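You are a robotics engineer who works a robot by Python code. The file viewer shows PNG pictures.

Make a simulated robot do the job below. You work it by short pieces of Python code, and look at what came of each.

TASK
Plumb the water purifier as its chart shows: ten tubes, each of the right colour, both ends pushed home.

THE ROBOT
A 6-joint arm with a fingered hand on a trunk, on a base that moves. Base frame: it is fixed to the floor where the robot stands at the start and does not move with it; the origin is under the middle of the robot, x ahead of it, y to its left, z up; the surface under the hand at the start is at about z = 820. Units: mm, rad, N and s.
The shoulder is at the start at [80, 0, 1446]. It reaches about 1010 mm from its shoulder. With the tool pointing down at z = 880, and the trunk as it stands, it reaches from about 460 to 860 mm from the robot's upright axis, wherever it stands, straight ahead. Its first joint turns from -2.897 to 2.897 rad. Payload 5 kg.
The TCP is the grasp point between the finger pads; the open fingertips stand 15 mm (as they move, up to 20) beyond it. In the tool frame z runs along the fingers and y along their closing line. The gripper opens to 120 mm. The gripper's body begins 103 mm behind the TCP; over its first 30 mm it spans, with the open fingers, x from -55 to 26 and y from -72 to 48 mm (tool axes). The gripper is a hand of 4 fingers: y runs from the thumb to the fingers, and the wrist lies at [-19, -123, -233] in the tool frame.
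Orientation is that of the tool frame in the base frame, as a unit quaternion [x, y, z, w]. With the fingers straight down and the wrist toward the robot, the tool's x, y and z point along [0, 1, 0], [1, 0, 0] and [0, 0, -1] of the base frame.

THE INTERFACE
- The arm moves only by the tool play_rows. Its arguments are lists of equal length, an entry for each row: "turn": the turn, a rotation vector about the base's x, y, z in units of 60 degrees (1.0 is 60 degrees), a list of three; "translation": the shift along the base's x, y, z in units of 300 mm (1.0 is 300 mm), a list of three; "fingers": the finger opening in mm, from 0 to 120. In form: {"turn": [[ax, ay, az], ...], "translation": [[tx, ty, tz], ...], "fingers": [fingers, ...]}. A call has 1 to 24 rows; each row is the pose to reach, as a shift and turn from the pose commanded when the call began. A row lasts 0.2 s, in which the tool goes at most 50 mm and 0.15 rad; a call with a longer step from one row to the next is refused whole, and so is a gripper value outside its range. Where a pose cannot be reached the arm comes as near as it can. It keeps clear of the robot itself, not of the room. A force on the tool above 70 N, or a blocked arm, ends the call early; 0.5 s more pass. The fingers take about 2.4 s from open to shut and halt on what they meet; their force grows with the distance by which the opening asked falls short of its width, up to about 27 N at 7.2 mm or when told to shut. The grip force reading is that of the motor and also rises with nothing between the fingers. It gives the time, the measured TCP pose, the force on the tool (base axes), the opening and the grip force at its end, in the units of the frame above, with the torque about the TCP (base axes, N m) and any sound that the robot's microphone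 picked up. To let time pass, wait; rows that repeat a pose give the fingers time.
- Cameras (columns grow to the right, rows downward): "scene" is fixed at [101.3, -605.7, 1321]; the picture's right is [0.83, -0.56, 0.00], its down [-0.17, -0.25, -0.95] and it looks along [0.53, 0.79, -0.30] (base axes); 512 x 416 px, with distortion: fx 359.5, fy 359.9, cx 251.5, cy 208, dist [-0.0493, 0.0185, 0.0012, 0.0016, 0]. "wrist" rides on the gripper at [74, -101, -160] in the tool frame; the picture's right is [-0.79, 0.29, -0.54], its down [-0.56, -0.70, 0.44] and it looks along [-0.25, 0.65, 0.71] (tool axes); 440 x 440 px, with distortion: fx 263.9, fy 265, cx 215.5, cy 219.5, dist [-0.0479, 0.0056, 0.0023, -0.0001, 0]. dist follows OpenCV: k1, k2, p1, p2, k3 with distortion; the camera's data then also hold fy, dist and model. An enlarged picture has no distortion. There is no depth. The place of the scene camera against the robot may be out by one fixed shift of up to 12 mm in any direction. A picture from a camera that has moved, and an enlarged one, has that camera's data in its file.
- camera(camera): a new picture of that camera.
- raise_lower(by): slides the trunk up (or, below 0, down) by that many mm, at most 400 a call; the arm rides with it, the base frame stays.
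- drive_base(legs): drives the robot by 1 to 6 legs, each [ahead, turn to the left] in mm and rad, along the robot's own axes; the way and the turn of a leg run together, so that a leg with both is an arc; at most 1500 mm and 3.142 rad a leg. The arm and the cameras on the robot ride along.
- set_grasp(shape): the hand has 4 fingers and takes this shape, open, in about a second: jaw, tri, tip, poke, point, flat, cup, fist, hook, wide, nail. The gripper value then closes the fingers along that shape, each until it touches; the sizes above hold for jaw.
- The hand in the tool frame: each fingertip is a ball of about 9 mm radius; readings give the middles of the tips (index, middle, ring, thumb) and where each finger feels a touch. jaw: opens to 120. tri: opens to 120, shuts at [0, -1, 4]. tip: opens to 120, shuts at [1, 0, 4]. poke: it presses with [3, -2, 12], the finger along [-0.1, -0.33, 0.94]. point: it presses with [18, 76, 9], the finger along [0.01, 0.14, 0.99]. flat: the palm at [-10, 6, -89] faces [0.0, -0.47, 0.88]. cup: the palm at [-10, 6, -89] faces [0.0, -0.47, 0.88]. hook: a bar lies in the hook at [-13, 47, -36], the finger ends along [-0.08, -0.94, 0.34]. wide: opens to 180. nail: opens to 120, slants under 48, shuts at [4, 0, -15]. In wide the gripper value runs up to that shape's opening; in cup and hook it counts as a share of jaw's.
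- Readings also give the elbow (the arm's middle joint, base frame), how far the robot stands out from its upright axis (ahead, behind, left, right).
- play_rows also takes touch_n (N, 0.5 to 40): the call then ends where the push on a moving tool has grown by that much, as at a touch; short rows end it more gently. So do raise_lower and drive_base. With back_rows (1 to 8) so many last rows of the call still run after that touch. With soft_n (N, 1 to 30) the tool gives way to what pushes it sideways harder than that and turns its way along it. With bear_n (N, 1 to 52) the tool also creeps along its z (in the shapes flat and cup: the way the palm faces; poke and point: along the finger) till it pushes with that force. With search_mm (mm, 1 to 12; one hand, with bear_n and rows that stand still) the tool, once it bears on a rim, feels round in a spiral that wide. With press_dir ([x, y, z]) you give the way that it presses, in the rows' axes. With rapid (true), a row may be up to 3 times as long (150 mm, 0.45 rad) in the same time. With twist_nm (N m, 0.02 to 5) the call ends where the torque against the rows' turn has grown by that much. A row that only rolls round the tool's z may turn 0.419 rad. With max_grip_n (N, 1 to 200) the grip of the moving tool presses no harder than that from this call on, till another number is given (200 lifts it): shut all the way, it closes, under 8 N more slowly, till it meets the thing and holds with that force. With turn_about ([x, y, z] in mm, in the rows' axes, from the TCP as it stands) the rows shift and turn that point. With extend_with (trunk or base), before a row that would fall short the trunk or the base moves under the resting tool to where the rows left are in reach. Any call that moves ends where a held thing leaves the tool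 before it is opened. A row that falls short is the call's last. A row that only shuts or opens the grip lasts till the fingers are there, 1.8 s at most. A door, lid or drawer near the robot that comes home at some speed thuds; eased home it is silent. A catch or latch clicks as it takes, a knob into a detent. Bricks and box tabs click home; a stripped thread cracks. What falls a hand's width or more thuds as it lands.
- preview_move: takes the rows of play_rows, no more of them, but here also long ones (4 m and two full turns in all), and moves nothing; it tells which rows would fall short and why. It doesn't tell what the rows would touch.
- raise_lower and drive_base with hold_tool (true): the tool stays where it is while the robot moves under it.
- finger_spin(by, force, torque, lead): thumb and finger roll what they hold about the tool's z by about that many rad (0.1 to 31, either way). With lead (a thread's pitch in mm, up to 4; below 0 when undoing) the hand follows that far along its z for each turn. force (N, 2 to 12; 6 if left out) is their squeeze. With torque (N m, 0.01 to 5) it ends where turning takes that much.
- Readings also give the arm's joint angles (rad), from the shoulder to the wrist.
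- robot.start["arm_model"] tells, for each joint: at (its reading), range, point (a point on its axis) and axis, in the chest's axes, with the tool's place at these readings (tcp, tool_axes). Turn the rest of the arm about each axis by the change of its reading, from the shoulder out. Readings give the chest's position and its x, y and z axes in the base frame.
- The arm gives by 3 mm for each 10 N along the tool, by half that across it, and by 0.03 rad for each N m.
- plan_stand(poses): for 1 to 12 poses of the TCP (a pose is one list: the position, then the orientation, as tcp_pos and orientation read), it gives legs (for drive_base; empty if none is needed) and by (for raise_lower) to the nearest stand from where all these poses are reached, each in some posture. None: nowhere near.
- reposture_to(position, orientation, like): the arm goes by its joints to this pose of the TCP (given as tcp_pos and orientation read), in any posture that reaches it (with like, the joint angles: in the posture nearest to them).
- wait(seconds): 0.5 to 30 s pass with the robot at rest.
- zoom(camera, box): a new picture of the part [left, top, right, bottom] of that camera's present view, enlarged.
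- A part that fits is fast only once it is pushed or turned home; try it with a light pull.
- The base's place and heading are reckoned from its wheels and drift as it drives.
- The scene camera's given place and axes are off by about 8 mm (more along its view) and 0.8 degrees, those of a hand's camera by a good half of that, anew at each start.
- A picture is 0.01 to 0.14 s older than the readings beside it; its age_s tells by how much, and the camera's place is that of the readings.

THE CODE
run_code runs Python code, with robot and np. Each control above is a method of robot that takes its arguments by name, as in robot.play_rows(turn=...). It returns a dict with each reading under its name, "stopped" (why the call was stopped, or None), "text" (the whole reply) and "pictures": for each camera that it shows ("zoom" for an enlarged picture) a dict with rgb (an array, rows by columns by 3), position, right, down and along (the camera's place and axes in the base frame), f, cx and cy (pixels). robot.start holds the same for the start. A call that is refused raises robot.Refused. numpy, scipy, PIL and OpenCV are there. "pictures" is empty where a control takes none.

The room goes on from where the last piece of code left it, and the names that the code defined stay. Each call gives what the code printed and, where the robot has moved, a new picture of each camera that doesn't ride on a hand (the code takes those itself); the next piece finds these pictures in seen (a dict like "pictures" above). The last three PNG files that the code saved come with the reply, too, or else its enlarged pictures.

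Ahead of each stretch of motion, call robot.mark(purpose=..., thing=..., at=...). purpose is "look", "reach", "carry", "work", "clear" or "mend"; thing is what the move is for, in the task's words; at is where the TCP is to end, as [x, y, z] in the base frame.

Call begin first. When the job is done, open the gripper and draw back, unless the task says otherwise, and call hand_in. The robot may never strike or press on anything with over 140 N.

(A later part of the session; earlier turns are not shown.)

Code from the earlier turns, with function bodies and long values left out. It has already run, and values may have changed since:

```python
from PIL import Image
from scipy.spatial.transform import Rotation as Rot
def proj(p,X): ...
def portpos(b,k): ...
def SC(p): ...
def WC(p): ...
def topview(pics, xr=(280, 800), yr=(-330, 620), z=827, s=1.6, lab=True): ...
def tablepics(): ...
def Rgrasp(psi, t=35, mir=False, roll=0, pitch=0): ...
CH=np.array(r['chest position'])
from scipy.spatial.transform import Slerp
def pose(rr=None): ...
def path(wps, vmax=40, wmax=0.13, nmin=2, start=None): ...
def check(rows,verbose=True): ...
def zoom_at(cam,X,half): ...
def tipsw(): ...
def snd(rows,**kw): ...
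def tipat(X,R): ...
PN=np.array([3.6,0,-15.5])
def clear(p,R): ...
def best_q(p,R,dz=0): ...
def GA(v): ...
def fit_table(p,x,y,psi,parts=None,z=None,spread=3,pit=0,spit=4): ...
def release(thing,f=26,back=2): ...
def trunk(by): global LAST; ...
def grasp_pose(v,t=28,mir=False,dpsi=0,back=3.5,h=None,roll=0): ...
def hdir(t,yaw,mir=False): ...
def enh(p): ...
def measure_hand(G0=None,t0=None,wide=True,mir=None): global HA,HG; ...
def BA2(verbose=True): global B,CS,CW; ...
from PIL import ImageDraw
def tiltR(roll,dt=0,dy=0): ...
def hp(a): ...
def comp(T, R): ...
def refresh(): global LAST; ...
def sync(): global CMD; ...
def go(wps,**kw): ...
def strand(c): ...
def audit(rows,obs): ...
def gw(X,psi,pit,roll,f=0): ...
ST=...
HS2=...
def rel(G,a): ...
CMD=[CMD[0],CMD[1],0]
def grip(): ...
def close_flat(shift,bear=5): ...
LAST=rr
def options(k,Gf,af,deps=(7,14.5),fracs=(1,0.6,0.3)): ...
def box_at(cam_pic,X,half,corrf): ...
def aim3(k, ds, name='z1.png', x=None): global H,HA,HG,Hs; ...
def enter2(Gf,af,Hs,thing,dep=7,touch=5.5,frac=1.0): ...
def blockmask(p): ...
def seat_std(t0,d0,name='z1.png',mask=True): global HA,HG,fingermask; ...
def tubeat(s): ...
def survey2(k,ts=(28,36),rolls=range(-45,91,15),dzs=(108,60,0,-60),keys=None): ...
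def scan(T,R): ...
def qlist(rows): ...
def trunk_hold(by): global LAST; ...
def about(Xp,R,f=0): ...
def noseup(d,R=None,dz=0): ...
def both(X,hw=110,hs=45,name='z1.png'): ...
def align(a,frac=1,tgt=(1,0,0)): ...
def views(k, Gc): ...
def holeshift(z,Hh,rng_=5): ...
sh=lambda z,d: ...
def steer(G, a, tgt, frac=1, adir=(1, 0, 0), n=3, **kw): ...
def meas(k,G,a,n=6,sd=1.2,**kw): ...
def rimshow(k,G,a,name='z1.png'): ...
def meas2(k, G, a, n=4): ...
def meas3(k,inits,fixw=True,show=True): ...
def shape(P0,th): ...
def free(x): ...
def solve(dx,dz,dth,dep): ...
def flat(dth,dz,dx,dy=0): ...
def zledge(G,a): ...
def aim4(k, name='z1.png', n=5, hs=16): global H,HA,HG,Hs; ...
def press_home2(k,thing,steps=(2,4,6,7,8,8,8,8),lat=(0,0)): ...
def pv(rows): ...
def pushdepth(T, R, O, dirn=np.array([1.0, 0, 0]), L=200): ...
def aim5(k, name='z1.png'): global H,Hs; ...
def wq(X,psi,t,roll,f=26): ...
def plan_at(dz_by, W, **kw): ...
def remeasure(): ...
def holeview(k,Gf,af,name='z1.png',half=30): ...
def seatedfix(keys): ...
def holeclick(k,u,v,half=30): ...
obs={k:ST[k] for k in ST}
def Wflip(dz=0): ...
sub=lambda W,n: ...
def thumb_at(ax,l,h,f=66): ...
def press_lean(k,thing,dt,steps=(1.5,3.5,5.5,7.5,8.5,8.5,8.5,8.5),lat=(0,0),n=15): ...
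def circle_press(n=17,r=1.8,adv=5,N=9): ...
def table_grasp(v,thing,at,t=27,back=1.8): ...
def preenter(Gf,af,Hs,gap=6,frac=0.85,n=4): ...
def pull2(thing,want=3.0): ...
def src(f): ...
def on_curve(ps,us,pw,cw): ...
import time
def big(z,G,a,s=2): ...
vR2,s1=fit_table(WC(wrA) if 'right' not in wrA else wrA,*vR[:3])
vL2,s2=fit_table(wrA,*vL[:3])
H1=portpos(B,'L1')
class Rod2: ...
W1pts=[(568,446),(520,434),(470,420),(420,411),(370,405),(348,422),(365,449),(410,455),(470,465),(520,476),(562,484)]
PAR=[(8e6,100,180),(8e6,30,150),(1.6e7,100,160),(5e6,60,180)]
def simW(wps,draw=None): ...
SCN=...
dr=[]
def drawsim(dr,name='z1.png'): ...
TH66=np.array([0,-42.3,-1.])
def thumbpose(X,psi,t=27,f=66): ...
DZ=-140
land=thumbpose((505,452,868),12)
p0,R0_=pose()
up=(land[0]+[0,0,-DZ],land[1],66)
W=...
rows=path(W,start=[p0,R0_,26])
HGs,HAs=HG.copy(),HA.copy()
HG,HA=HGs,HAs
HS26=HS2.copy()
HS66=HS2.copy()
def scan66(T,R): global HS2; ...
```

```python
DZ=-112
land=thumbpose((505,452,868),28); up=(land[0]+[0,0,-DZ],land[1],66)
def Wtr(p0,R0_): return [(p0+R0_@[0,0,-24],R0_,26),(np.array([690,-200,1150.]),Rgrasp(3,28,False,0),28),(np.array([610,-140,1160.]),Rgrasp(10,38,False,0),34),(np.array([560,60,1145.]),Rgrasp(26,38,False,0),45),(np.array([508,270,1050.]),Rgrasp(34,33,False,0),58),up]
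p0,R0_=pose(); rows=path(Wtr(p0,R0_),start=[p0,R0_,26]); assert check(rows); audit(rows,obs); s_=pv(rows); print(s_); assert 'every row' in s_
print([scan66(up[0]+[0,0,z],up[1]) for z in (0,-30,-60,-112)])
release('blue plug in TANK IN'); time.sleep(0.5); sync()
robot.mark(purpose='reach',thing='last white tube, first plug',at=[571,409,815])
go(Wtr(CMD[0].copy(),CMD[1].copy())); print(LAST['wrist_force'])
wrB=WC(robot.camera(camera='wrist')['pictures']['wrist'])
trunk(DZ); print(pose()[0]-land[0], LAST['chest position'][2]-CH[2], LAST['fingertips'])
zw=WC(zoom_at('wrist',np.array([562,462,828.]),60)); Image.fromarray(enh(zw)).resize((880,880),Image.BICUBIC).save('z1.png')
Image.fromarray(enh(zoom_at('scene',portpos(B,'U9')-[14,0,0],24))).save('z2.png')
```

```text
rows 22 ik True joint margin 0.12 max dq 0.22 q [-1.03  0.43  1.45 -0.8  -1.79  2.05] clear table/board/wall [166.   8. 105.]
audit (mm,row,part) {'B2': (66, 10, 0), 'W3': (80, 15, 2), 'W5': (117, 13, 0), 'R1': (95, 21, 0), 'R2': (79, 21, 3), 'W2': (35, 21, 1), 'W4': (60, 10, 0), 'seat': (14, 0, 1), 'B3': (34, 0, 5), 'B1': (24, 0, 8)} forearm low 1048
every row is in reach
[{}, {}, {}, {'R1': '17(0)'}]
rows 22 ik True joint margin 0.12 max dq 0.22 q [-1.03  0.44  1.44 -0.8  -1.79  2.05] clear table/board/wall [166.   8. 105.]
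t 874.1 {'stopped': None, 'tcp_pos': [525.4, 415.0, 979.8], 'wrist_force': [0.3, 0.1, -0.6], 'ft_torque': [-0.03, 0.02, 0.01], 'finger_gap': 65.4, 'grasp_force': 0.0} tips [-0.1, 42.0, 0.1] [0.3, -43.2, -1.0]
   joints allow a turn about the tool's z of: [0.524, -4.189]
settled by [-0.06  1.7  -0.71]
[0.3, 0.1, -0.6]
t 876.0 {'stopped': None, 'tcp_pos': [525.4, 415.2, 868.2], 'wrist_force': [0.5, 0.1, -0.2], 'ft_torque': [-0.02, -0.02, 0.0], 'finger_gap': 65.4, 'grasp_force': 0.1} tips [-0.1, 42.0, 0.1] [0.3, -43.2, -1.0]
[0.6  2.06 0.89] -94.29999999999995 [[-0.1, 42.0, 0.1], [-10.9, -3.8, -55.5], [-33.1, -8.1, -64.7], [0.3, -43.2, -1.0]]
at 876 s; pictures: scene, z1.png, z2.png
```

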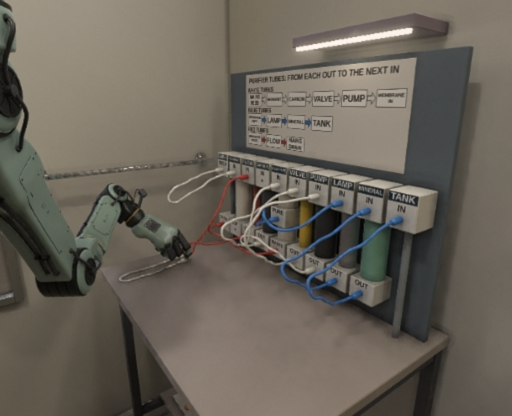

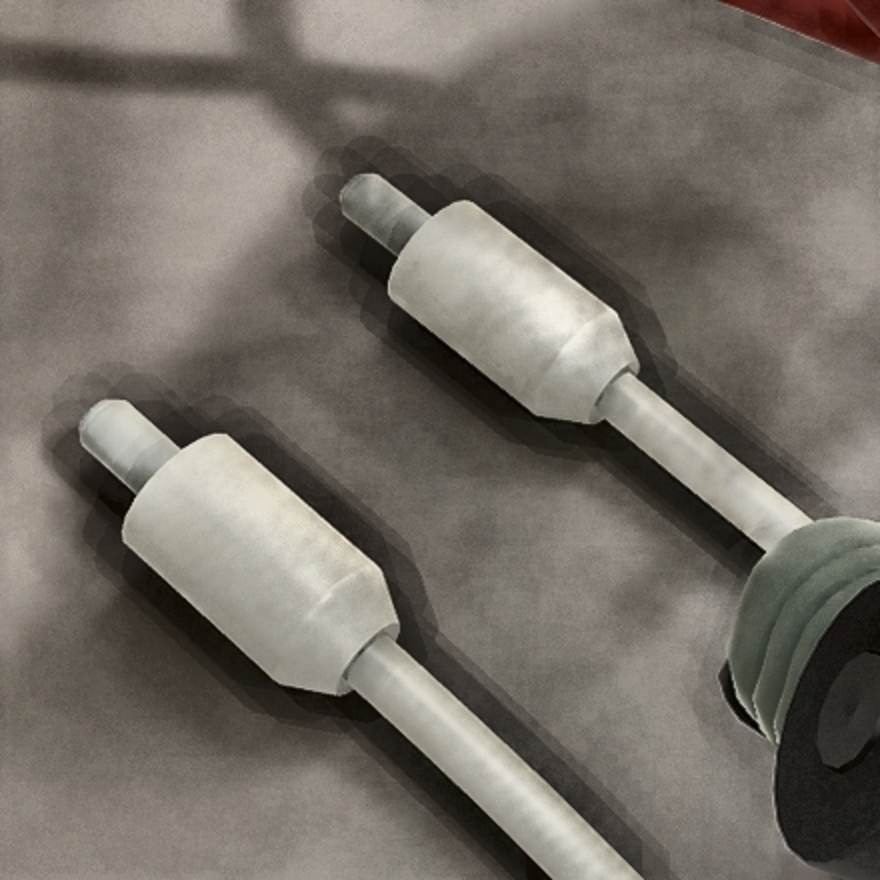

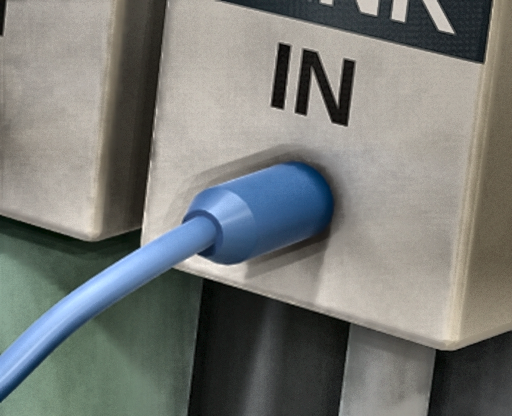

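```python
vR3,s1=fit_table(zw,*vR2[:3]); vL3,s2=fit_table(zw,*vL2[:3]); print(vR3,s1,vL3,s2)
wrC=WC(robot.camera(camera='wrist')['pictures']['wrist'])
im=Image.fromarray(enh(wrC)).resize((880,880),Image.BICUBIC); d=ImageDraw.Draw(im)
for u,v_ in proj(wrC,ST['R1'][:,:3])*2+0.5: d.ellipse([u-1.5,v_-1.5,u+1.5,v_+1.5],fill=(0,255,0))
im.save('z1.png')
zs=SC(zoom_at('scene',np.array([570,420,860.]),35)); im=Image.fromarray(enh(zs)).resize((1024,832),Image.BICUBIC); d=ImageDraw.Draw(im)
for u,v_ in proj(zs,ST['R1'][:,:3])*2+0.5: d.ellipse([u-1.5,v_-1.5,u+1.5,v_+1.5],fill=(0,255,0))
im.save('z2.png')
```

```text
[566.99 446.71   9.32  -1.08] 0.9119773995590509 [560.23 484.65   9.    -1.07] 0.935077034371477
at 876 s; pictures: z1.png, z2.png
```

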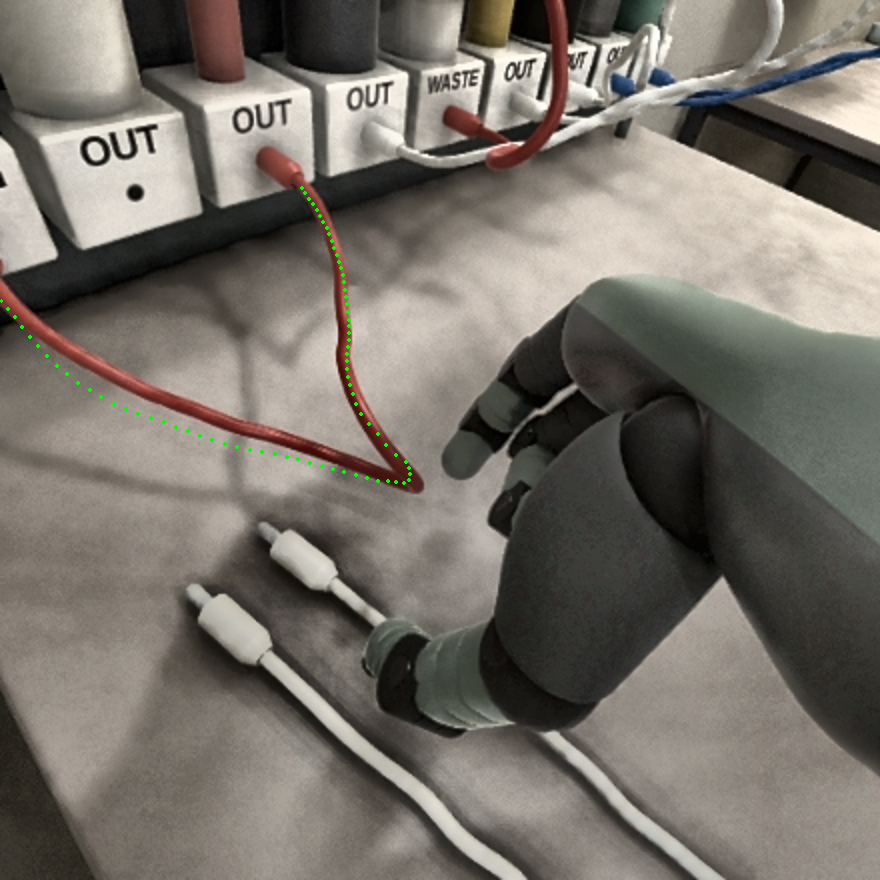

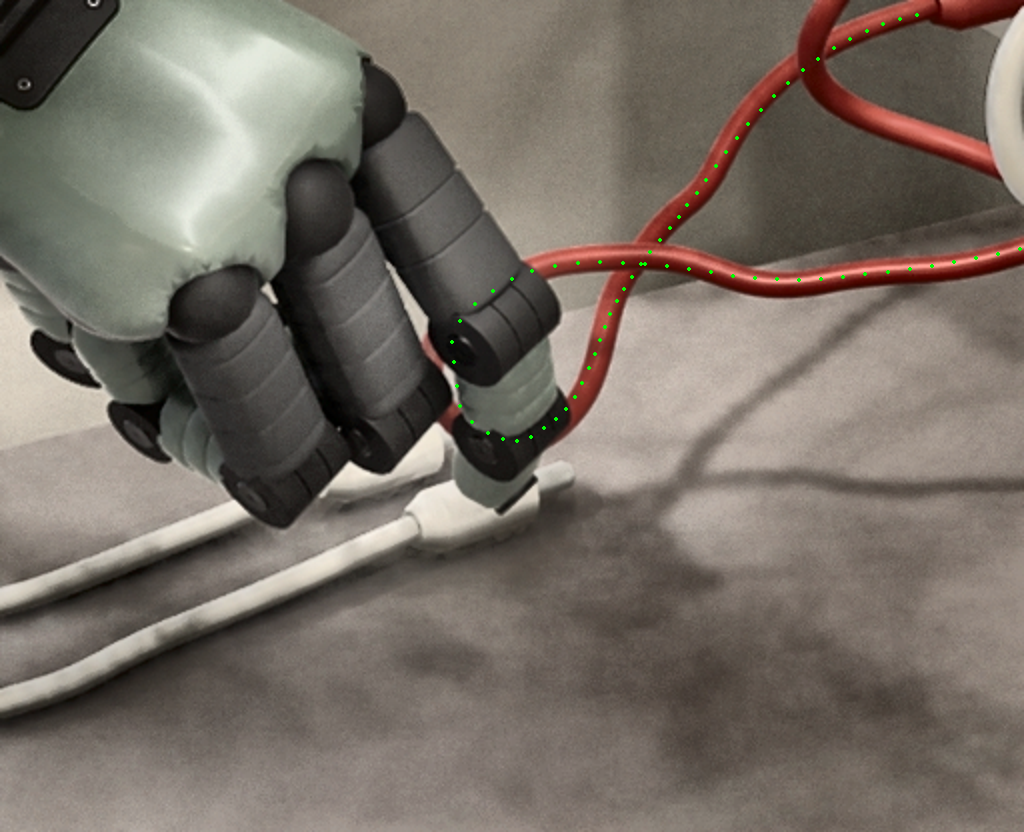

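```python
TH66=np.array([0.3,-43.2,-1.])
vP=np.array([570.5,409.5,1.0,0]); Tg,Rg=grasp_pose(vP,t=27,back=1.8)
W=[thumbpose((536,461,843),24),thumbpose((557,464.8,834.5),20),thumbpose((559.5,456,834),18),thumbpose((562,426,834),11)]
W=[comp(w[0],w[1])+(w[2],) for w in W]
rows=path(W[:2],vmax=22)+path(W[2:],vmax=12,start=list(W[1])); check(rows); print(pv(rows))
robot.mark(purpose='work',thing='last white tube: ease its first plug away from the other',at=W[-1][0].tolist())
rr=snd(rows,touch_n=8); refresh()
p_,R_=pose(); print('thumb',p_+R_@np.array(LAST['fingertips'][3]))
zw=WC(zoom_at('wrist',np.array([565,435,828.]),80)); Image.fromarray(enh(zw)).resize((880,880),Image.BICUBIC).save('z1.png')
Image.fromarray(enh(zoom_at('scene',np.array([560,420,840.]),30))).save('z2.png')
```

```text
rows 11 ik True joint margin 0.20 max dq 0.10 q [-0.94  0.56  1.13 -0.78 -1.81  2.33] clear table/board/wall [ 19. 161. 102.]
every row is in reach
t 880.6 {'stopped': None, 'tcp_pos': [569.8, 381.0, 832.9], 'wrist_force': [0.1, -0.3, 0.7], 'ft_torque': [0.0, 0.01, -0.03], 'finger_gap': 65.4, 'grasp_force': 0.1} tips [-0.1, 42.0, 0.1] [0.3, -43.2, -1.0]
   joints allow a turn about the tool's z of: [0.698, -5.061]
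thumb [561.76 424.82 832.98]
at 881 s; pictures: scene, z1.png, z2.png
```

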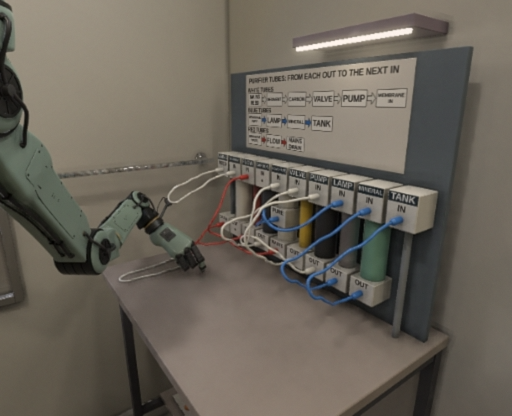

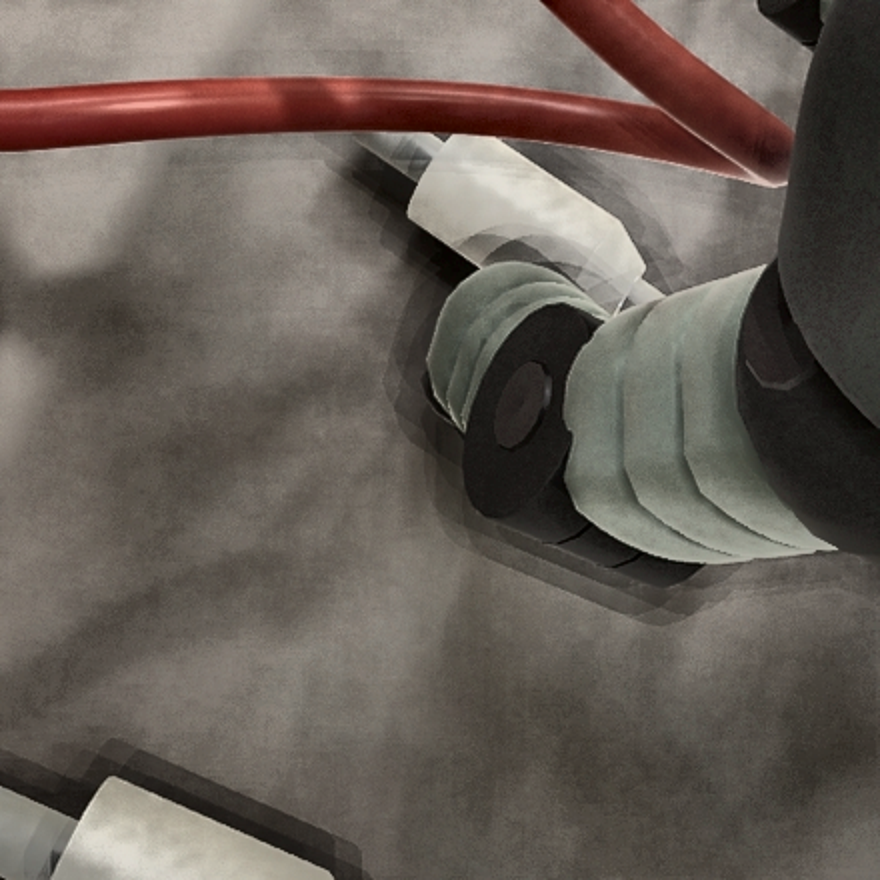

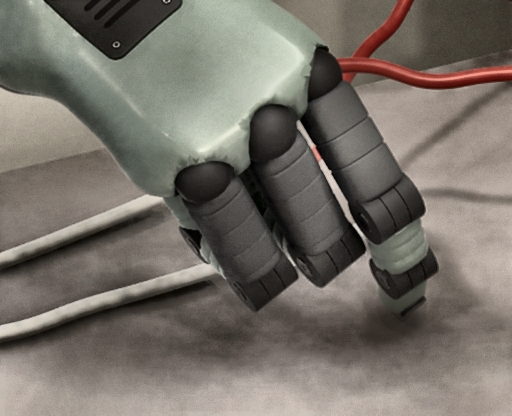

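```python
vP,s1=fit_table(zw,570,409,0); print(vP,s1)
Tg,Rg=grasp_pose(vP,t=27,back=1.8); Tc,Rc=comp(Tg+[0,0,11],Rg); p0,R0_=CMD[0].copy(),CMD[1].copy(); sl=Slerp([0,1],Rot.from_matrix([R0_,Rc])); print(p0,Tc)
rows=[]
for u,uz,f in ((0.2,-0.15,58),(0.48,-0.2,48),(0.75,0.0,38),(0.93,0.5,28),(1,1,26)):
    p=p0+(Tc-p0)*[u,u,uz]; rows.append((p,sl(u).as_matrix(),f))
assert check(rows); print(pv(rows))
robot.mark(purpose='reach',thing='last white tube, first plug',at=Tg.tolist())
rr=snd(rows); refresh()
G,a=GA(vP); zw=WC(zoom_at('wrist',G,44)); v,sc_=fit_table(zw,*vP[:3]); print(v,sc_); big(zw,*GA(v)).save('z1.png'); rel(*GA(v))
Image.fromarray(enh(robot.camera(camera='wrist')['pictures']['wrist'])).resize((880,880),Image.BICUBIC).save('z2.png')
```

```text
[566.37 410.26  -8.89 -11.47] 0.725861598440931
[570.43 383.63 832.97] [568.68 411.12 828.93]
rows 5 ik True joint margin 0.15 max dq 0.18 q [-0.96  0.92  0.44 -0.65 -1.79  2.84] clear table/board/wall [ 15. 169.  81.]
every row is in reach
t 882.3 {'stopped': None, 'tcp_pos': [568.7, 408.4, 829.8], 'wrist_force': [0.5, 0.0, 0.2], 'ft_torque': [0.02, 0.01, -0.02], 'finger_gap': 29.6, 'grasp_force': 7.4} tips [3.1, 23.3, -14.5] [2.9, -25.1, -17.9]
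   joints allow a turn about the tool's z of: [0.175, -5.76]
[568.59 409.56  -6.22  -2.24] 0.6908946077901388
tips along/side/up [[-5.3, -21.4, 14.8], [-4.8, 27.0, 17.8]]
at 882 s; pictures: scene, z1.png, z2.png
```

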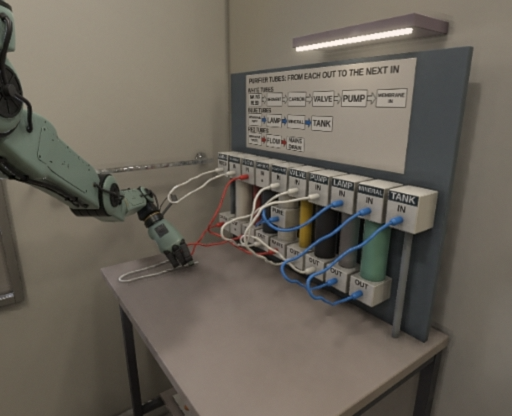

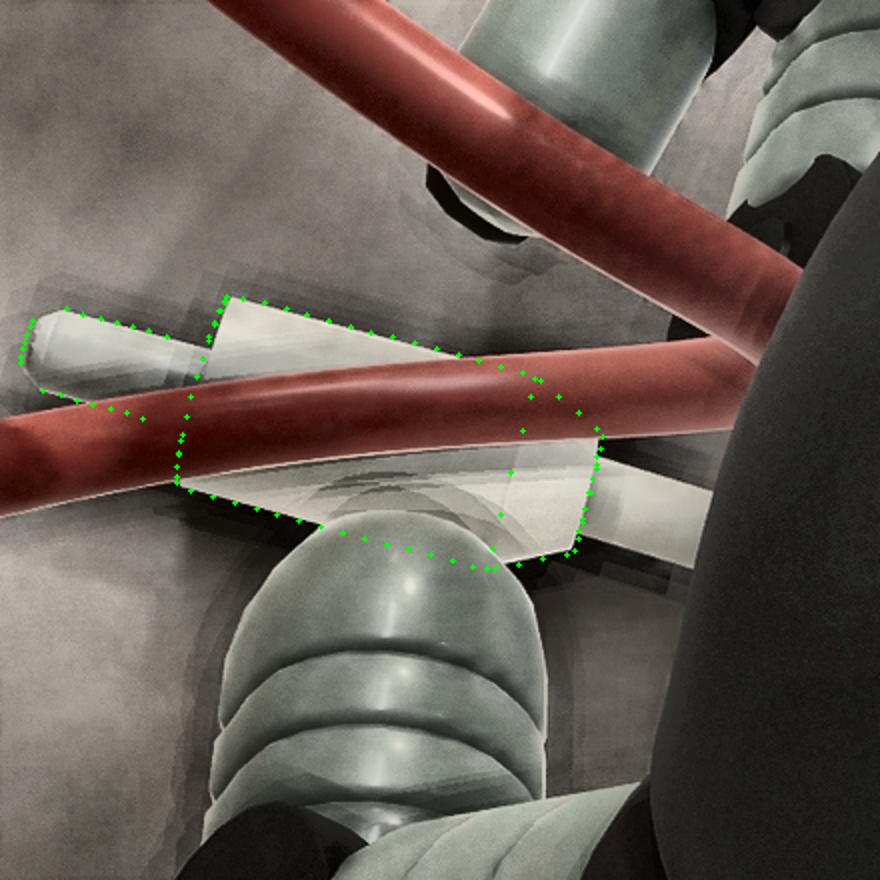

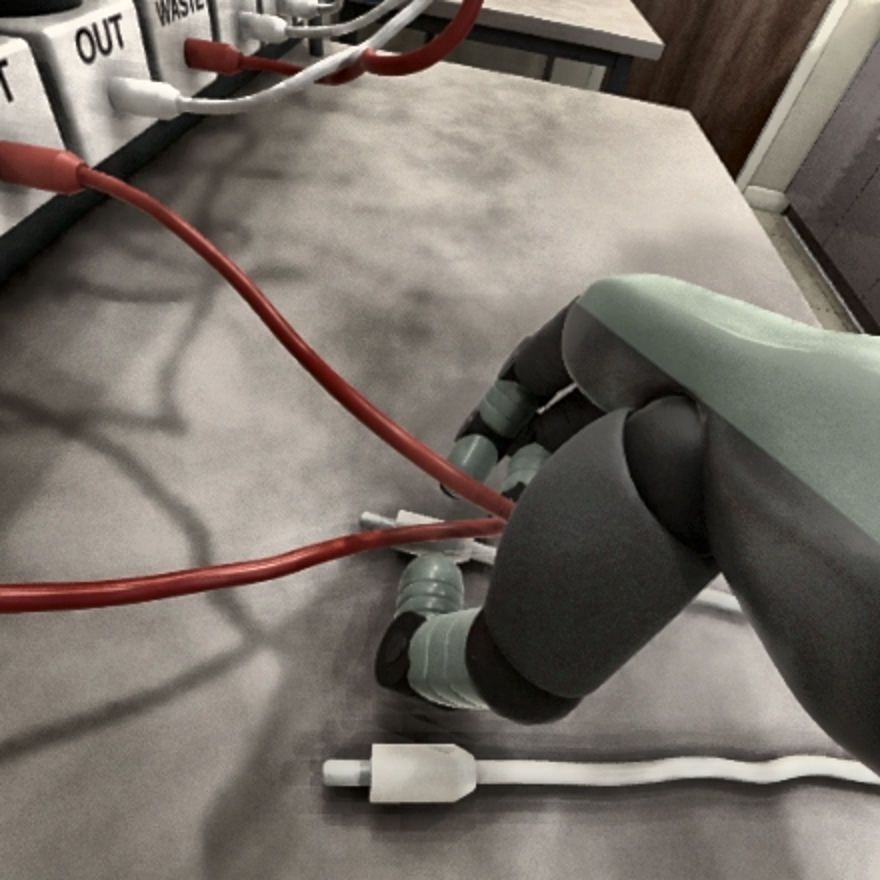

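```python
v2=v.copy(); v2[2]+=1.5; v2[3]=0
Tg,Rg=grasp_pose(v2,t=27,back=1.5); Tc,Rc=comp(Tg,Rg)
rows=path([(Tc+[0,0,8],Rc,26),(Tc+[0,0,2.0],Rc,26)],vmax=12); assert check(rows); s_=pv(rows+[(Tc+[0,0,-2],Rc,26)]); print(s_); assert 'every row' in s_
snd(rows,quiet=True); refresh(); G,a=GA(v2); rel(G,a)
tp=tipsw(); e2=np.cross([0,0,1],a); mid=tp.mean(0); sh_=-(mid-(G-1.5*a)); sh_+=e2*0.6; sh_[2]=829.9-mid[2]; print('shift',sh_)
rr=close_flat(sh_,bear=5)
p0,R0_=CMD[0].copy(),CMD[1].copy(); X0=p0+R0_@PN; print(X0)
Wb=[(p0+[0,0,5],R0_,0),(p0+[-3,0,11],R0_,0),wq((535,405,845),10,29,0,0),wq((510,378,853),26,32,0,0),wq((500,340,865),45,34,0,0)]
rows=path(Wb,vmax=20,wmax=0.08); check(rows); audit(rows,obs); print(pv(rows))
```

```text
rows 4 ik True joint margin 0.20 max dq 0.09 q [-0.96  0.85  0.55 -0.69 -1.78  2.76] clear table/board/wall [  3. 171.  84.]
every row is in reach
tips along/side/up [[0.2, -23.0, 4.6], [-0.4, 21.7, 4.5]]
shift [-1.31  1.36 -2.12]
on table [0.2, -0.5, 5.0] [[-2.4, 16.4, -6.8], None, None, [-1.8, -24.0, -7.8]]
t 885.4 {'stopped': None, 'tcp_pos': [569.3, 408.9, 814.6], 'wrist_force': [-0.6, 0.3, 5.7], 'ft_torque': [0.0, 0.02, -0.01], 'finger_gap': 14.1, 'grasp_force': 0.0} tips [5.2, 12.5, -14.4] [4.3, -17.7, -16.6]
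   mean force: [-0.33, 0.67, 4.95] | touch: [[-1.4, 13.7, -9.2], -, -, [-1.0, -18.5, -9.4]] | joints allow a turn about the tool's z of: [0.175, -5.76]
t 886.3 {'stopped': None, 'tcp_pos': [567.4, 408.1, 813.8], 'wrist_force': [-0.2, 0.3, 3.9], 'ft_torque': [0.06, 0.01, 0.01], 'finger_gap': 8.5, 'grasp_force': 26.8} tips [5.7, 11.5, -15.6] [4.5, -16.5, -17.7]
   mean force: [-0.07, 0.8, 3.79] | touch: [[5.0, 5.1, -13.6], -, -, [4.9, -9.9, -14.2]] | joints allow a turn about the tool's z of: [0.175, -5.76]
[565.43 409.26 830.03]
rows 14 ik True joint margin 0.15 max dq 0.15 q [-0.95  0.08  1.85 -0.73 -1.48  1.83] clear table/board/wall [  9. 176.  90.]
audit (mm,row,part) {'B2': (194, 13, 4), 'W3': (120, 13, 3), 'W5': (144, 13, 4), 'R1': (10, 0, 8), 'R2': (85, 0, 4), 'W2': (42, 2, 18), 'W4': (219, 13, 27), 'seat': (156, 0, 5), 'B3': (342, 13, 12), 'B1': (411, 13, 12)} forearm low 902
every row is in reach
at 886 s; pictures: scene
```

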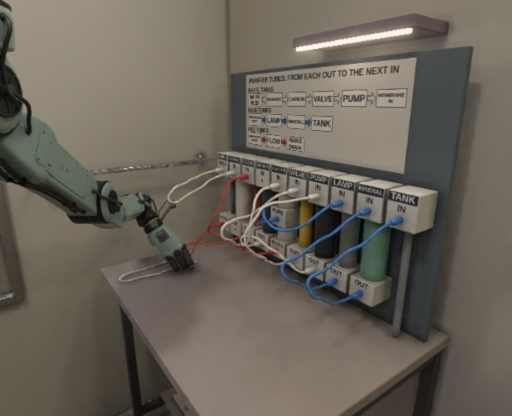

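```python
robot.mark(purpose='carry',thing='last white tube, first plug to SEDIMENT OUT',at=(H1-[16,0,0]).tolist())
rr=snd(rows,max_grip_n=200); sync()
if rr['stopped'] or rr['finger_gap']<0.5: raise RuntimeError('lost it')
zw,Gf,af=measure_hand((3,-1,-10),27,mir=False); grip(); big(zw,Gf,af).save('z1.png')
topview(tablepics(),xr=(260,760),yr=(100,620),s=1.8).save('z2.png')
wrD=WC(robot.camera(camera='wrist')['pictures']['wrist']); Image.fromarray(enh(wrD)).resize((880,880),Image.BICUBIC).save('z3.png')
```

```text
t 889.5 {'stopped': None, 'tcp_pos': [501.9, 341.5, 846.9], 'wrist_force': [0.0, 0.3, 1.2], 'ft_torque': [-0.01, -0.03, 0.01], 'finger_gap': 7.1, 'grasp_force': 12.5} tips [4.9, 11.6, -15.2] [4.2, -15.9, -16.4]
   touch: [[4.2, 4.5, -13.7], -, -, [3.4, -8.9, -14.0]] | joints allow a turn about the tool's z of: [1.047, -1.222]
in hand G [ 4.09 -1.04 -9.63] t/yaw 25.5/-2.4 inliers 133/137 others [] | tip [521.1  365.68 860.28] axis [0.67 0.73 0.14]
in hand [ 4.1 -1.  -9.6] t 25.5 yaw -2.4 back 3.0 off 5.1
at 890 s; pictures: scene, z1.png, z2.png, z3.png
```

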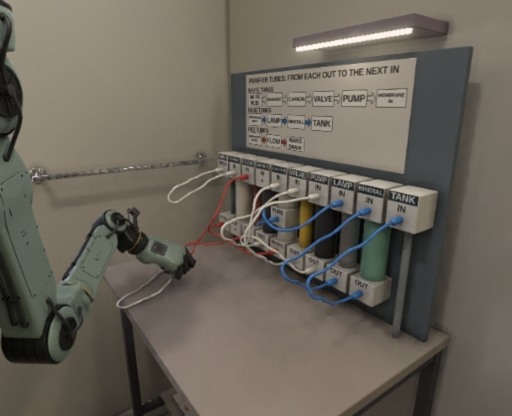

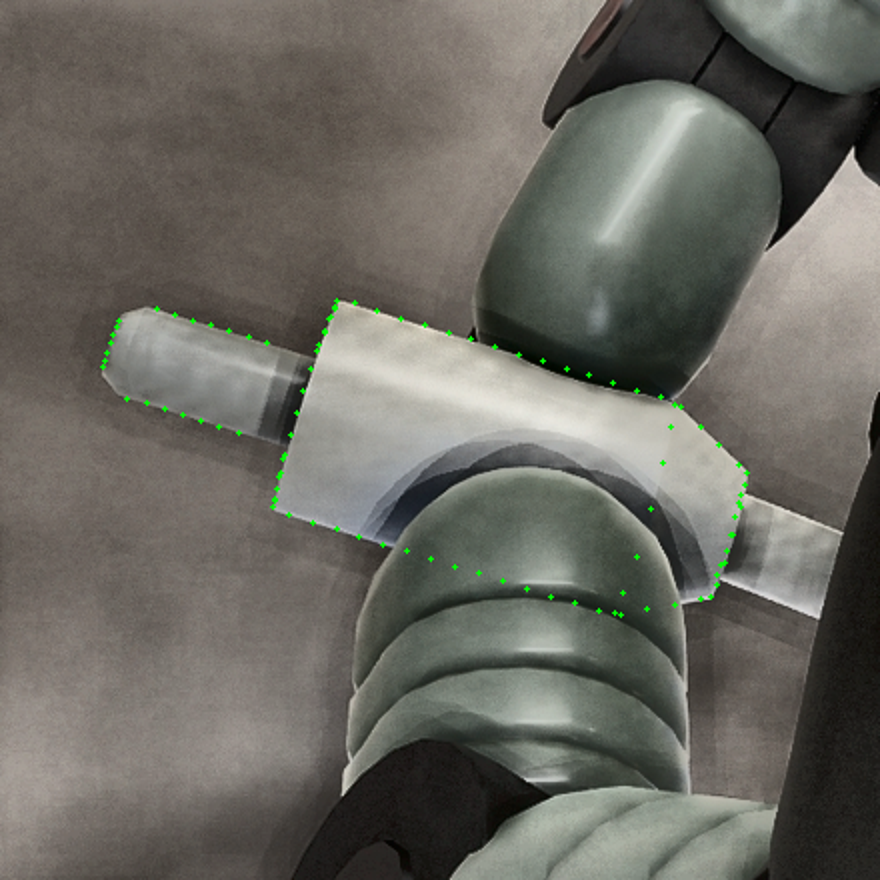

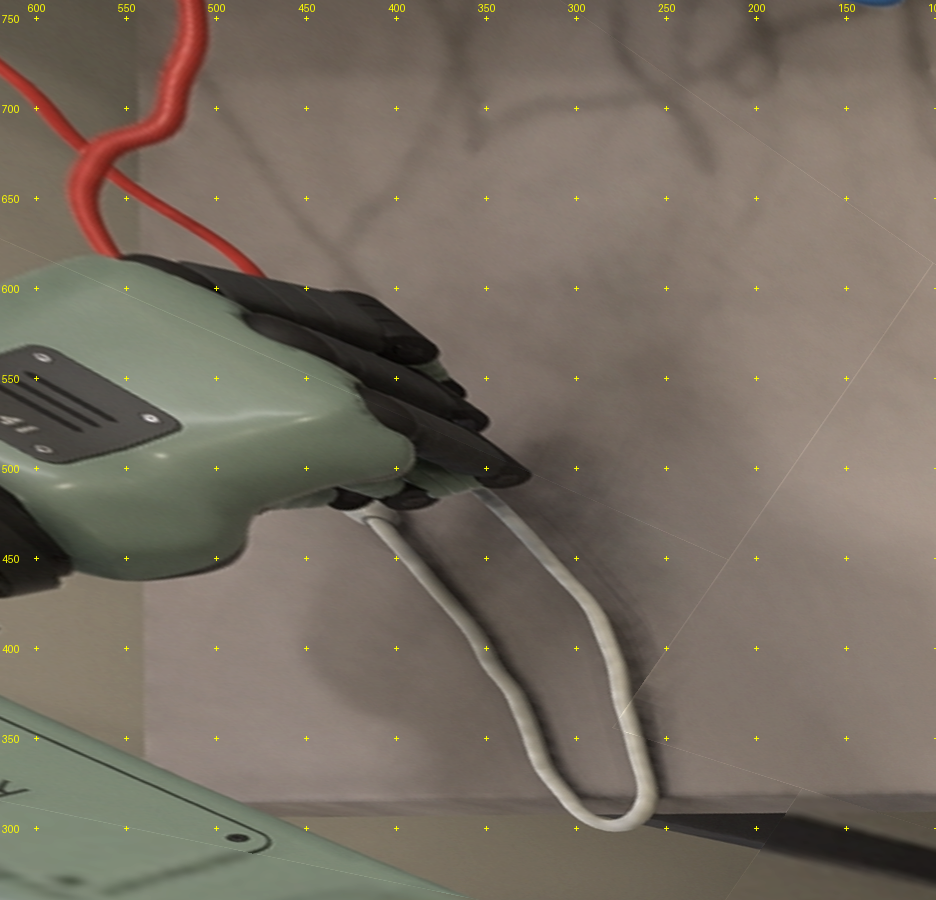

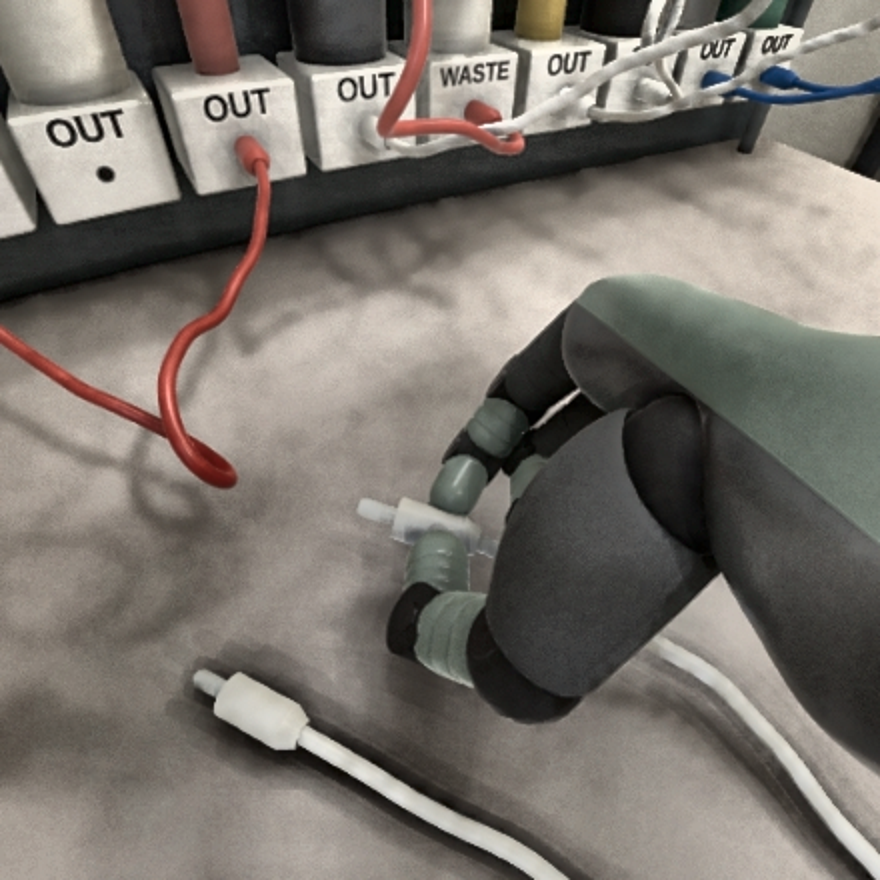

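```python
v2nd,s2=fit_table(WC(zoom_at('wrist',np.array([485,420,828.]),50)),485,420,40,spread=6); print(v2nd,s2)
hist=[(568,446,827,10),(569,409,827,-6),(565,409,838,-4),(537,405,840,12),(512,379,848,28),(501,344,856,47.5)]
import copy
RODS=[]
for K,mp,rest in [(8e6,100,180),(8e6,30,150),(1.6e7,100,160),(5e6,60,180),(8e6,100,165),(1.1e7,100,175),(1.1e7,160,180)]:
    r=Rod2(W1pts,K,mp,rest=rest); r.run(hist); print(K,mp,rest,r.state()); RODS.append(r)
def simH(W):
    out=[]
    for r0 in RODS:
        r=copy.deepcopy(r0); r.run([hist[-1]]+[tuple(w[0])+(w[1],) for w in W]+[(738,413,909,0)]); out.append(r.state()[2:].astype(int).tolist())
    return out
ob_={k:obs[k] for k in ('R1','R2','W2','W3','seat')}
def trial(P,roll=18,dt=1,gap=16,q=False):
    Ri=tiltR(roll,dt); W=[gw(*p) for p in P]+[(tipat(H1-[gap,0,0],Ri),Ri,0)]
    rows=path(W,vmax=26,wmax=0.1); check(rows); audit(rows,ob_); print(pv(rows)[:80]); print(simH([(p[0],p[1]) for p in P]))
    if q:
        for i,(p,R,f) in enumerate(rows): print(i,(p+R@HG).round(),scan(p,R))
    return W,rows
W,rows=trial([((505,325,885),66,14,0),((530,345,925),58,20,15),((590,378,945),32,18,32),((655,402,935),10,10,30)],q=True)
```

```text
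[479.96 419.33  37.42  -1.62] 0.94065375891143
8000000.0 100 180 [299. 274. 475. 415.  37.]
8000000.0 30 150 [297. 275. 450. 442.  46.]
16000000.0 100 160 [309. 237. 441. 420.  52.]
5000000.0 60 180 [296. 316. 491. 431.  30.]
8000000.0 100 165 [297. 281. 468. 429.  40.]
11000000.0 100 175 [304. 253. 465. 410.  42.]
11000000.0 160 180 [303. 257. 469. 409.  41.]
rows 21 ik True joint margin 0.31 max dq 0.21 q [-0.75  0.95  0.68 -0.52 -1.63  2.55] clear table/board/wall [28. 34. 97.]
audit (mm,row,part) {'R1': (3, 18, 11), 'R2': (-12, 16, 27), 'W2': (-40, 18, 15), 'W3': (73, 15, 3), 'seat': (15, 20, 18)} forearm low 900
every row is in reach
[[550, 559, 86], [481, 556, 105], [600, 581, 68], [504, 539, 100], [464, 534, 113], [601, 568, 69], [576, 564, 78]]
0 [501. 339. 858.] {}
1 [502. 333. 864.] {}
2 [503. 327. 872.] {}
3 [504. 325. 881.] {}
4 [508. 326. 893.] {}
5 [516. 334. 909.] {}
6 [527. 343. 922.] {}
7 [537. 350. 930.] {'R2': '25(3)'}
8 [549. 357. 936.] {'R2': '16(3)'}
9 [562. 364. 940.] {'R2': '6(3)'}
10 [575. 371. 944.] {'R2': '-2(3)'}
11 [589. 377. 945.] {'R2': '-6(3)'}
12 [603. 384. 945.] {'R2': '-4(26)'}
13 [617. 390. 943.] {'R1': '27(0)', 'R2': '-7(26)', 'W2': '28(7)'}
14 [633. 395. 940.] {'R1': '23(2)', 'R2': '-10(4)', 'W2': '17(7)'}
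15 [648. 400. 937.] {'R1': '17(2)', 'R2': '-11(4)', 'W2': '12(7)'}
16 [662. 404. 933.] {'R1': '13(11)', 'R2': '-12(27)', 'W2': '-1(15)'}
17 [676. 408. 927.] {'R1': '7(11)', 'R2': '-0(27)', 'W2': '-22(15)'}
18 [690. 411. 919.] {'R1': '3(11)', 'R2': '14(27)', 'W2': '-40(15)'}
19 [699. 412. 912.] {'R1': '3(11)', 'R2': '23(12)', 'W2': '-29(15)', 'seat': '25(18)'}
20 [703. 413. 909.] {'R1': '5(11)', 'R2': '27(12)', 'W2': '-22(15)', 'seat': '15(18)'}
at 890 s; pictures: scene, 2642_zoom.png
```

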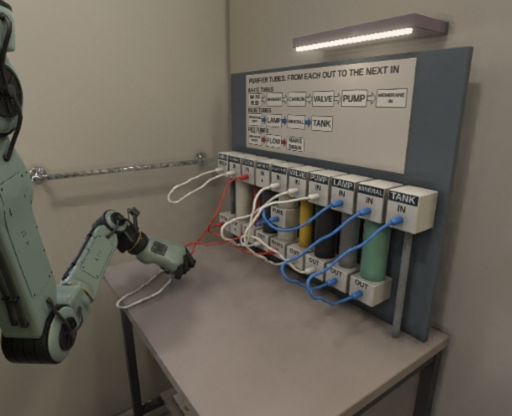

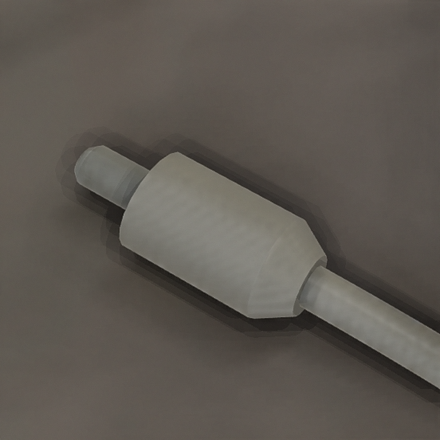

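```python
import time
t0_=time.time()
def simO(P,idx=(0,)):
    out=[]
    for i in idx:
        r=copy.deepcopy(RODS[i]); r.run([hist[-1]]+[tuple(p[0])+(p[1],) for p in P]+[(738,413,909,0)],ds=6); out.append(r.state().astype(int).tolist())
    return out
for P in ([((495,290,865),80,10,0),((520,330,910),72,20,10),((585,385,940),40,18,28),((655,408,932),12,10,28)],
          [((490,250,865),80,10,0),((520,320,905),72,20,10),((585,385,940),40,18,28),((655,408,932),12,10,28)],
          [((500,280,865),95,10,0),((525,330,905),85,20,10),((585,390,940),55,18,24),((655,412,932),20,10,28)],
          [((510,240,865),70,10,0),((535,310,900),75,20,10),((585,390,940),50,18,24),((655,412,932),20,10,28)],
          [((505,320,865),100,10,0),((530,350,910),90,20,10),((590,400,940),60,18,24),((655,420,932),25,10,28)],
          [((505,325,885),66,14,0),((530,350,925),66,20,10),((590,400,940),60,18,24),((655,420,932),30,10,28)]):
    print([p[0]+(p[1],) for p in P],simO(P,(0,4,5)))
print(time.time()-t0_)
```

```text
[(495, 290, 865, 80), (520, 330, 910, 72), (585, 385, 940, 40), (655, 408, 932, 12)] [[532, 325, 513, 550, 98], [541, 310, 435, 511, 124], [520, 353, 585, 570, 74]]
[(490, 250, 865, 80), (520, 320, 905, 72), (585, 385, 940, 40), (655, 408, 932, 12)] [[534, 322, 499, 546, 103], [543, 308, 432, 506, 125], [520, 352, 582, 570, 75]]
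[(500, 280, 865, 95), (525, 330, 905, 85), (585, 390, 940, 55), (655, 412, 932, 20)] [[543, 308, 483, 527, 109], [553, 295, 422, 481, 131], [524, 343, 572, 564, 79]]
[(510, 240, 865, 70), (535, 310, 900, 75), (585, 390, 940, 50), (655, 412, 932, 20)] [[542, 309, 486, 529, 108], [552, 296, 423, 483, 131], [524, 342, 572, 563, 79]]
[(505, 320, 865, 100), (530, 350, 910, 90), (590, 400, 940, 60), (655, 420, 932, 25)] [[545, 304, 481, 521, 110], [556, 292, 420, 474, 133], [525, 340, 566, 562, 81]]
[(505, 325, 885, 66), (530, 350, 925, 66), (590, 400, 940, 60), (655, 420, 932, 30)] [[546, 303, 497, 525, 105], [554, 293, 437, 487, 126], [528, 334, 565, 557, 81]]
4.145707368850708
at 890 s; pictures: none, as the robot has not moved
```

```python
Ri=tiltR(18,1); END=(tipat(H1-[16,0,0],Ri),Ri,0)
def mk(x):
    return [((505,332,882),62,14,0),(tuple(x[0:3]),x[3],x[4],x[5]),(tuple(x[6:9]),x[9],x[10],x[11]),(tuple(x[12:15]),x[15],x[16],x[17])]
def pen(rows):
    o={k:0 for k in ob_}; s=0
    for p,R,f in rows:
        C=np.vstack([p+HS2[:,:3]@R.T,p+R@(HG+26*HA),p+R@(HG+8*HA)]); rad=np.r_[HS2[:,3],5,8]
        for k,O in ob_.items():
            d=(np.linalg.norm(C[:,None]-O[None,:,:3],axis=2)-O[None,:,3]-rad[:,None]).min(); o[k]=min(o[k],d-(8 if k!='W2' else 0)); s+=min(0,d-(8 if k!='W2' else 0))**2*(0.3 if k=='W2' else 1)
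    return s/len(rows),o
def cost(x):
    P=mk(x); rows=path([gw(*p) for p in P]+[END],vmax=26,wmax=0.1); s,o=pen(rows); y=simO(P)[0]
    return s*0.4+max(0,y[3]-505)*0.8+len(rows)*0.8+((x[[4,10,16]]-[20,18,10])**2).sum()*0.03
x=np.array([530,350,922,66,20,8, 590,398,938,58,18,20, 655,416,930,28,10,28.]); sg=np.tile([10,8,5,6,3,7],3).astype(float); rng=np.random.default_rng(1); c0=cost(x); print(c0); t0_=time.time()
while time.time()-t0_<45:
    xn=x+sg*rng.normal(size=18)*(rng.random(18)<0.35); c=cost(xn)
    if c<c0: x,c0=xn,c
print(c0,x.round().reshape(3,6),simO(mk(x),(0,4,5)))
W,rows=trial(mk(x),q=True)
```

```text
131.34720275616476
32.398109941667606 [[585. 339. 897.  50.  22.  -3.]
 [523. 383. 924.  74.  18. -16.]
 [663. 452. 955.  43.  11.   5.]] [[555, 292, 477, 505, 113], [561, 286, 433, 473, 129], [535, 321, 546, 547, 88]]
rows 26 ik True joint margin 0.38 max dq 0.13 q [-0.75  0.95  0.68 -0.52 -1.63  2.55] clear table/board/wall [30. 34. 90.]
audit (mm,row,part) {'R1': (5, 25, 11), 'R2': (8, 7, 3), 'W2': (-22, 25, 15), 'W3': (51, 6, 3), 'seat': (15, 25, 18)} forearm low 898
every row is in reach
[[476, 504, 114], [447, 502, 120], [579, 569, 76], [466, 493, 117], [432, 473, 130], [546, 547, 88], [492, 517, 108]]
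0 [501. 341. 861.] {}
1 [502. 336. 869.] {}
2 [504. 333. 878.] {}
3 [510. 332. 885.] {}
4 [539. 334. 889.] {}
5 [573. 336. 893.] {'R2': '18(3)'}
6 [584. 340. 898.] {'R2': '9(3)'}
7 [572. 347. 904.] {'R2': '8(3)'}
8 [551. 359. 911.] {'R2': '16(3)'}
9 [531. 371. 918.] {'R2': '30(3)'}
10 [523. 383. 924.] {}
11 [532. 396. 930.] {}
12 [555. 411. 937.] {}
13 [585. 425. 944.] {'W2': '29(7)'}
14 [617. 438. 949.] {'R2': '17(12)', 'W2': '2(7)'}
15 [645. 448. 953.] {'R2': '18(12)', 'W2': '-12(14)'}
16 [662. 452. 955.] {'R2': '25(12)', 'W2': '-16(14)'}
17 [671. 452. 954.] {'R2': '28(12)', 'W2': '-13(14)'}
18 [678. 451. 952.] {'W2': '-11(15)'}
19 [685. 449. 949.] {'W2': '-10(15)'}
20 [691. 446. 944.] {'W2': '-10(15)'}
21 [696. 442. 938.] {'W2': '-11(15)'}
22 [700. 435. 930.] {'R1': '27(11)', 'W2': '-14(15)'}
23 [702. 426. 920.] {'R1': '17(11)', 'W2': '-18(15)', 'seat': '20(18)'}
24 [703. 418. 913.] {'R1': '9(11)', 'R2': '29(12)', 'W2': '-21(15)', 'seat': '15(18)'}
25 [703. 413. 909.] {'R1': '5(11)', 'R2': '27(12)', 'W2': '-22(15)', 'seat': '15(18)'}
at 890 s; pictures: scene
```

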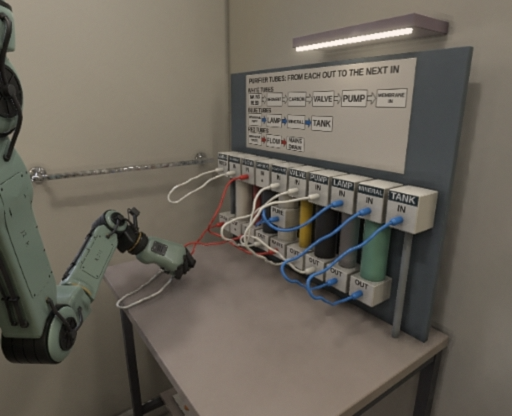

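```python
for P in ([((508,336,885),62,14,0),((538,368,922),68,20,0),((595,410,938),58,18,10),((660,428,936),32,11,18)],
          [((508,336,885),64,14,0),((540,370,922),72,20,0),((598,416,938),62,18,10),((665,434,936),36,11,18)]):
    W,rows=trial(P,q=False); print(pen(rows))
W,rows=trial(P,q=True)
```

```text
rows 21 ik True joint margin 0.37 max dq 0.14 q [-0.75  0.95  0.68 -0.52 -1.63  2.55] clear table/board/wall [29. 34. 97.]
audit (mm,row,part) {'R1': (5, 20, 11), 'R2': (-11, 9, 27), 'W2': (-34, 17, 15), 'W3': (77, 20, 3), 'seat': (15, 20, 18)} forearm low 901
every row is in reach
[[494, 521, 107], [455, 516, 116], [583, 572, 74], [471, 499, 115], [441, 489, 125], [557, 554, 84], [513, 535, 100]]
(np.float64(138.99604555433663), {'R1': np.float64(-3.3402999337322044), 'R2': np.float64(-19.426358446167548), 'W2': np.float64(-34.47776714686756), 'W3': 0, 'seat': 0})
rows 22 ik True joint margin 0.38 max dq 0.12 q [-0.75  0.95  0.68 -0.52 -1.63  2.55] clear table/board/wall [28. 34. 97.]
audit (mm,row,part) {'R1': (5, 21, 11), 'R2': (-13, 10, 12), 'W2': (-36, 17, 15), 'W3': (77, 21, 3), 'seat': (15, 21, 18)} forearm low 900
every row is in reach
[[483, 507, 111], [449, 503, 119], [581, 570, 75], [464, 485, 119], [437, 474, 128], [553, 550, 86], [503, 525, 104]]
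(np.float64(138.14062636251418), {'R1': np.float64(-3.340299933732066), 'R2': np.float64(-20.78102199724708), 'W2': np.float64(-35.69419459364019), 'W3': 0, 'seat': 0})
rows 22 ik True joint margin 0.38 max dq 0.12 q [-0.75  0.95  0.68 -0.52 -1.63  2.55] clear table/board/wall [28. 34. 97.]
audit (mm,row,part) {'R1': (5, 21, 11), 'R2': (-13, 10, 12), 'W2': (-36, 17, 15), 'W3': (77, 21, 3), 'seat': (15, 21, 18)} forearm low 900
every row is in reach
[[483, 507, 111], [449, 503, 119], [581, 570, 75], [464, 485, 119], [437, 474, 128], [553, 550, 86], [503, 525, 104]]
0 [501. 341. 858.] {}
1 [502. 338. 865.] {}
2 [505. 337. 874.] {}
3 [508. 336. 885.] {}
4 [518. 345. 901.] {}
5 [534. 364. 918.] {'R2': '16(3)'}
6 [551. 380. 927.] {'R2': '4(3)'}
7 [571. 398. 934.] {'R1': '30(0)', 'R2': '3(4)'}
8 [591. 413. 938.] {'R2': '-7(27)'}
9 [608. 420. 938.] {'R1': '23(11)', 'R2': '-10(12)', 'W2': '25(7)'}
10 [624. 425. 938.] {'R1': '18(11)', 'R2': '-13(12)', 'W2': '14(7)'}
11 [640. 430. 937.] {'R1': '15(11)', 'R2': '-6(12)', 'W2': '8(7)'}
12 [653. 433. 937.] {'R1': '15(11)', 'R2': '1(12)', 'W2': '7(15)'}
13 [664. 434. 936.] {'R1': '16(11)', 'R2': '7(12)', 'W2': '-5(15)'}
14 [672. 434. 935.] {'R1': '17(11)', 'R2': '11(12)', 'W2': '-14(15)'}
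15 [680. 433. 933.] {'R1': '17(11)', 'R2': '15(12)', 'W2': '-24(15)'}
16 [687. 431. 929.] {'R1': '16(11)', 'R2': '19(12)', 'W2': '-32(15)'}
17 [693. 428. 925.] {'R1': '15(11)', 'R2': '22(12)', 'W2': '-36(15)'}
18 [698. 425. 920.] {'R1': '12(11)', 'R2': '25(12)', 'W2': '-33(15)', 'seat': '27(3)'}
19 [702. 420. 915.] {'R1': '9(11)', 'R2': '26(12)', 'W2': '-27(15)', 'seat': '22(18)'}
20 [703. 415. 911.] {'R1': '6(11)', 'R2': '27(12)', 'W2': '-23(15)', 'seat': '16(18)'}
21 [703. 413. 909.] {'R1': '5(11)', 'R2': '27(12)', 'W2': '-22(15)', 'seat': '15(18)'}
at 890 s; pictures: scene
```

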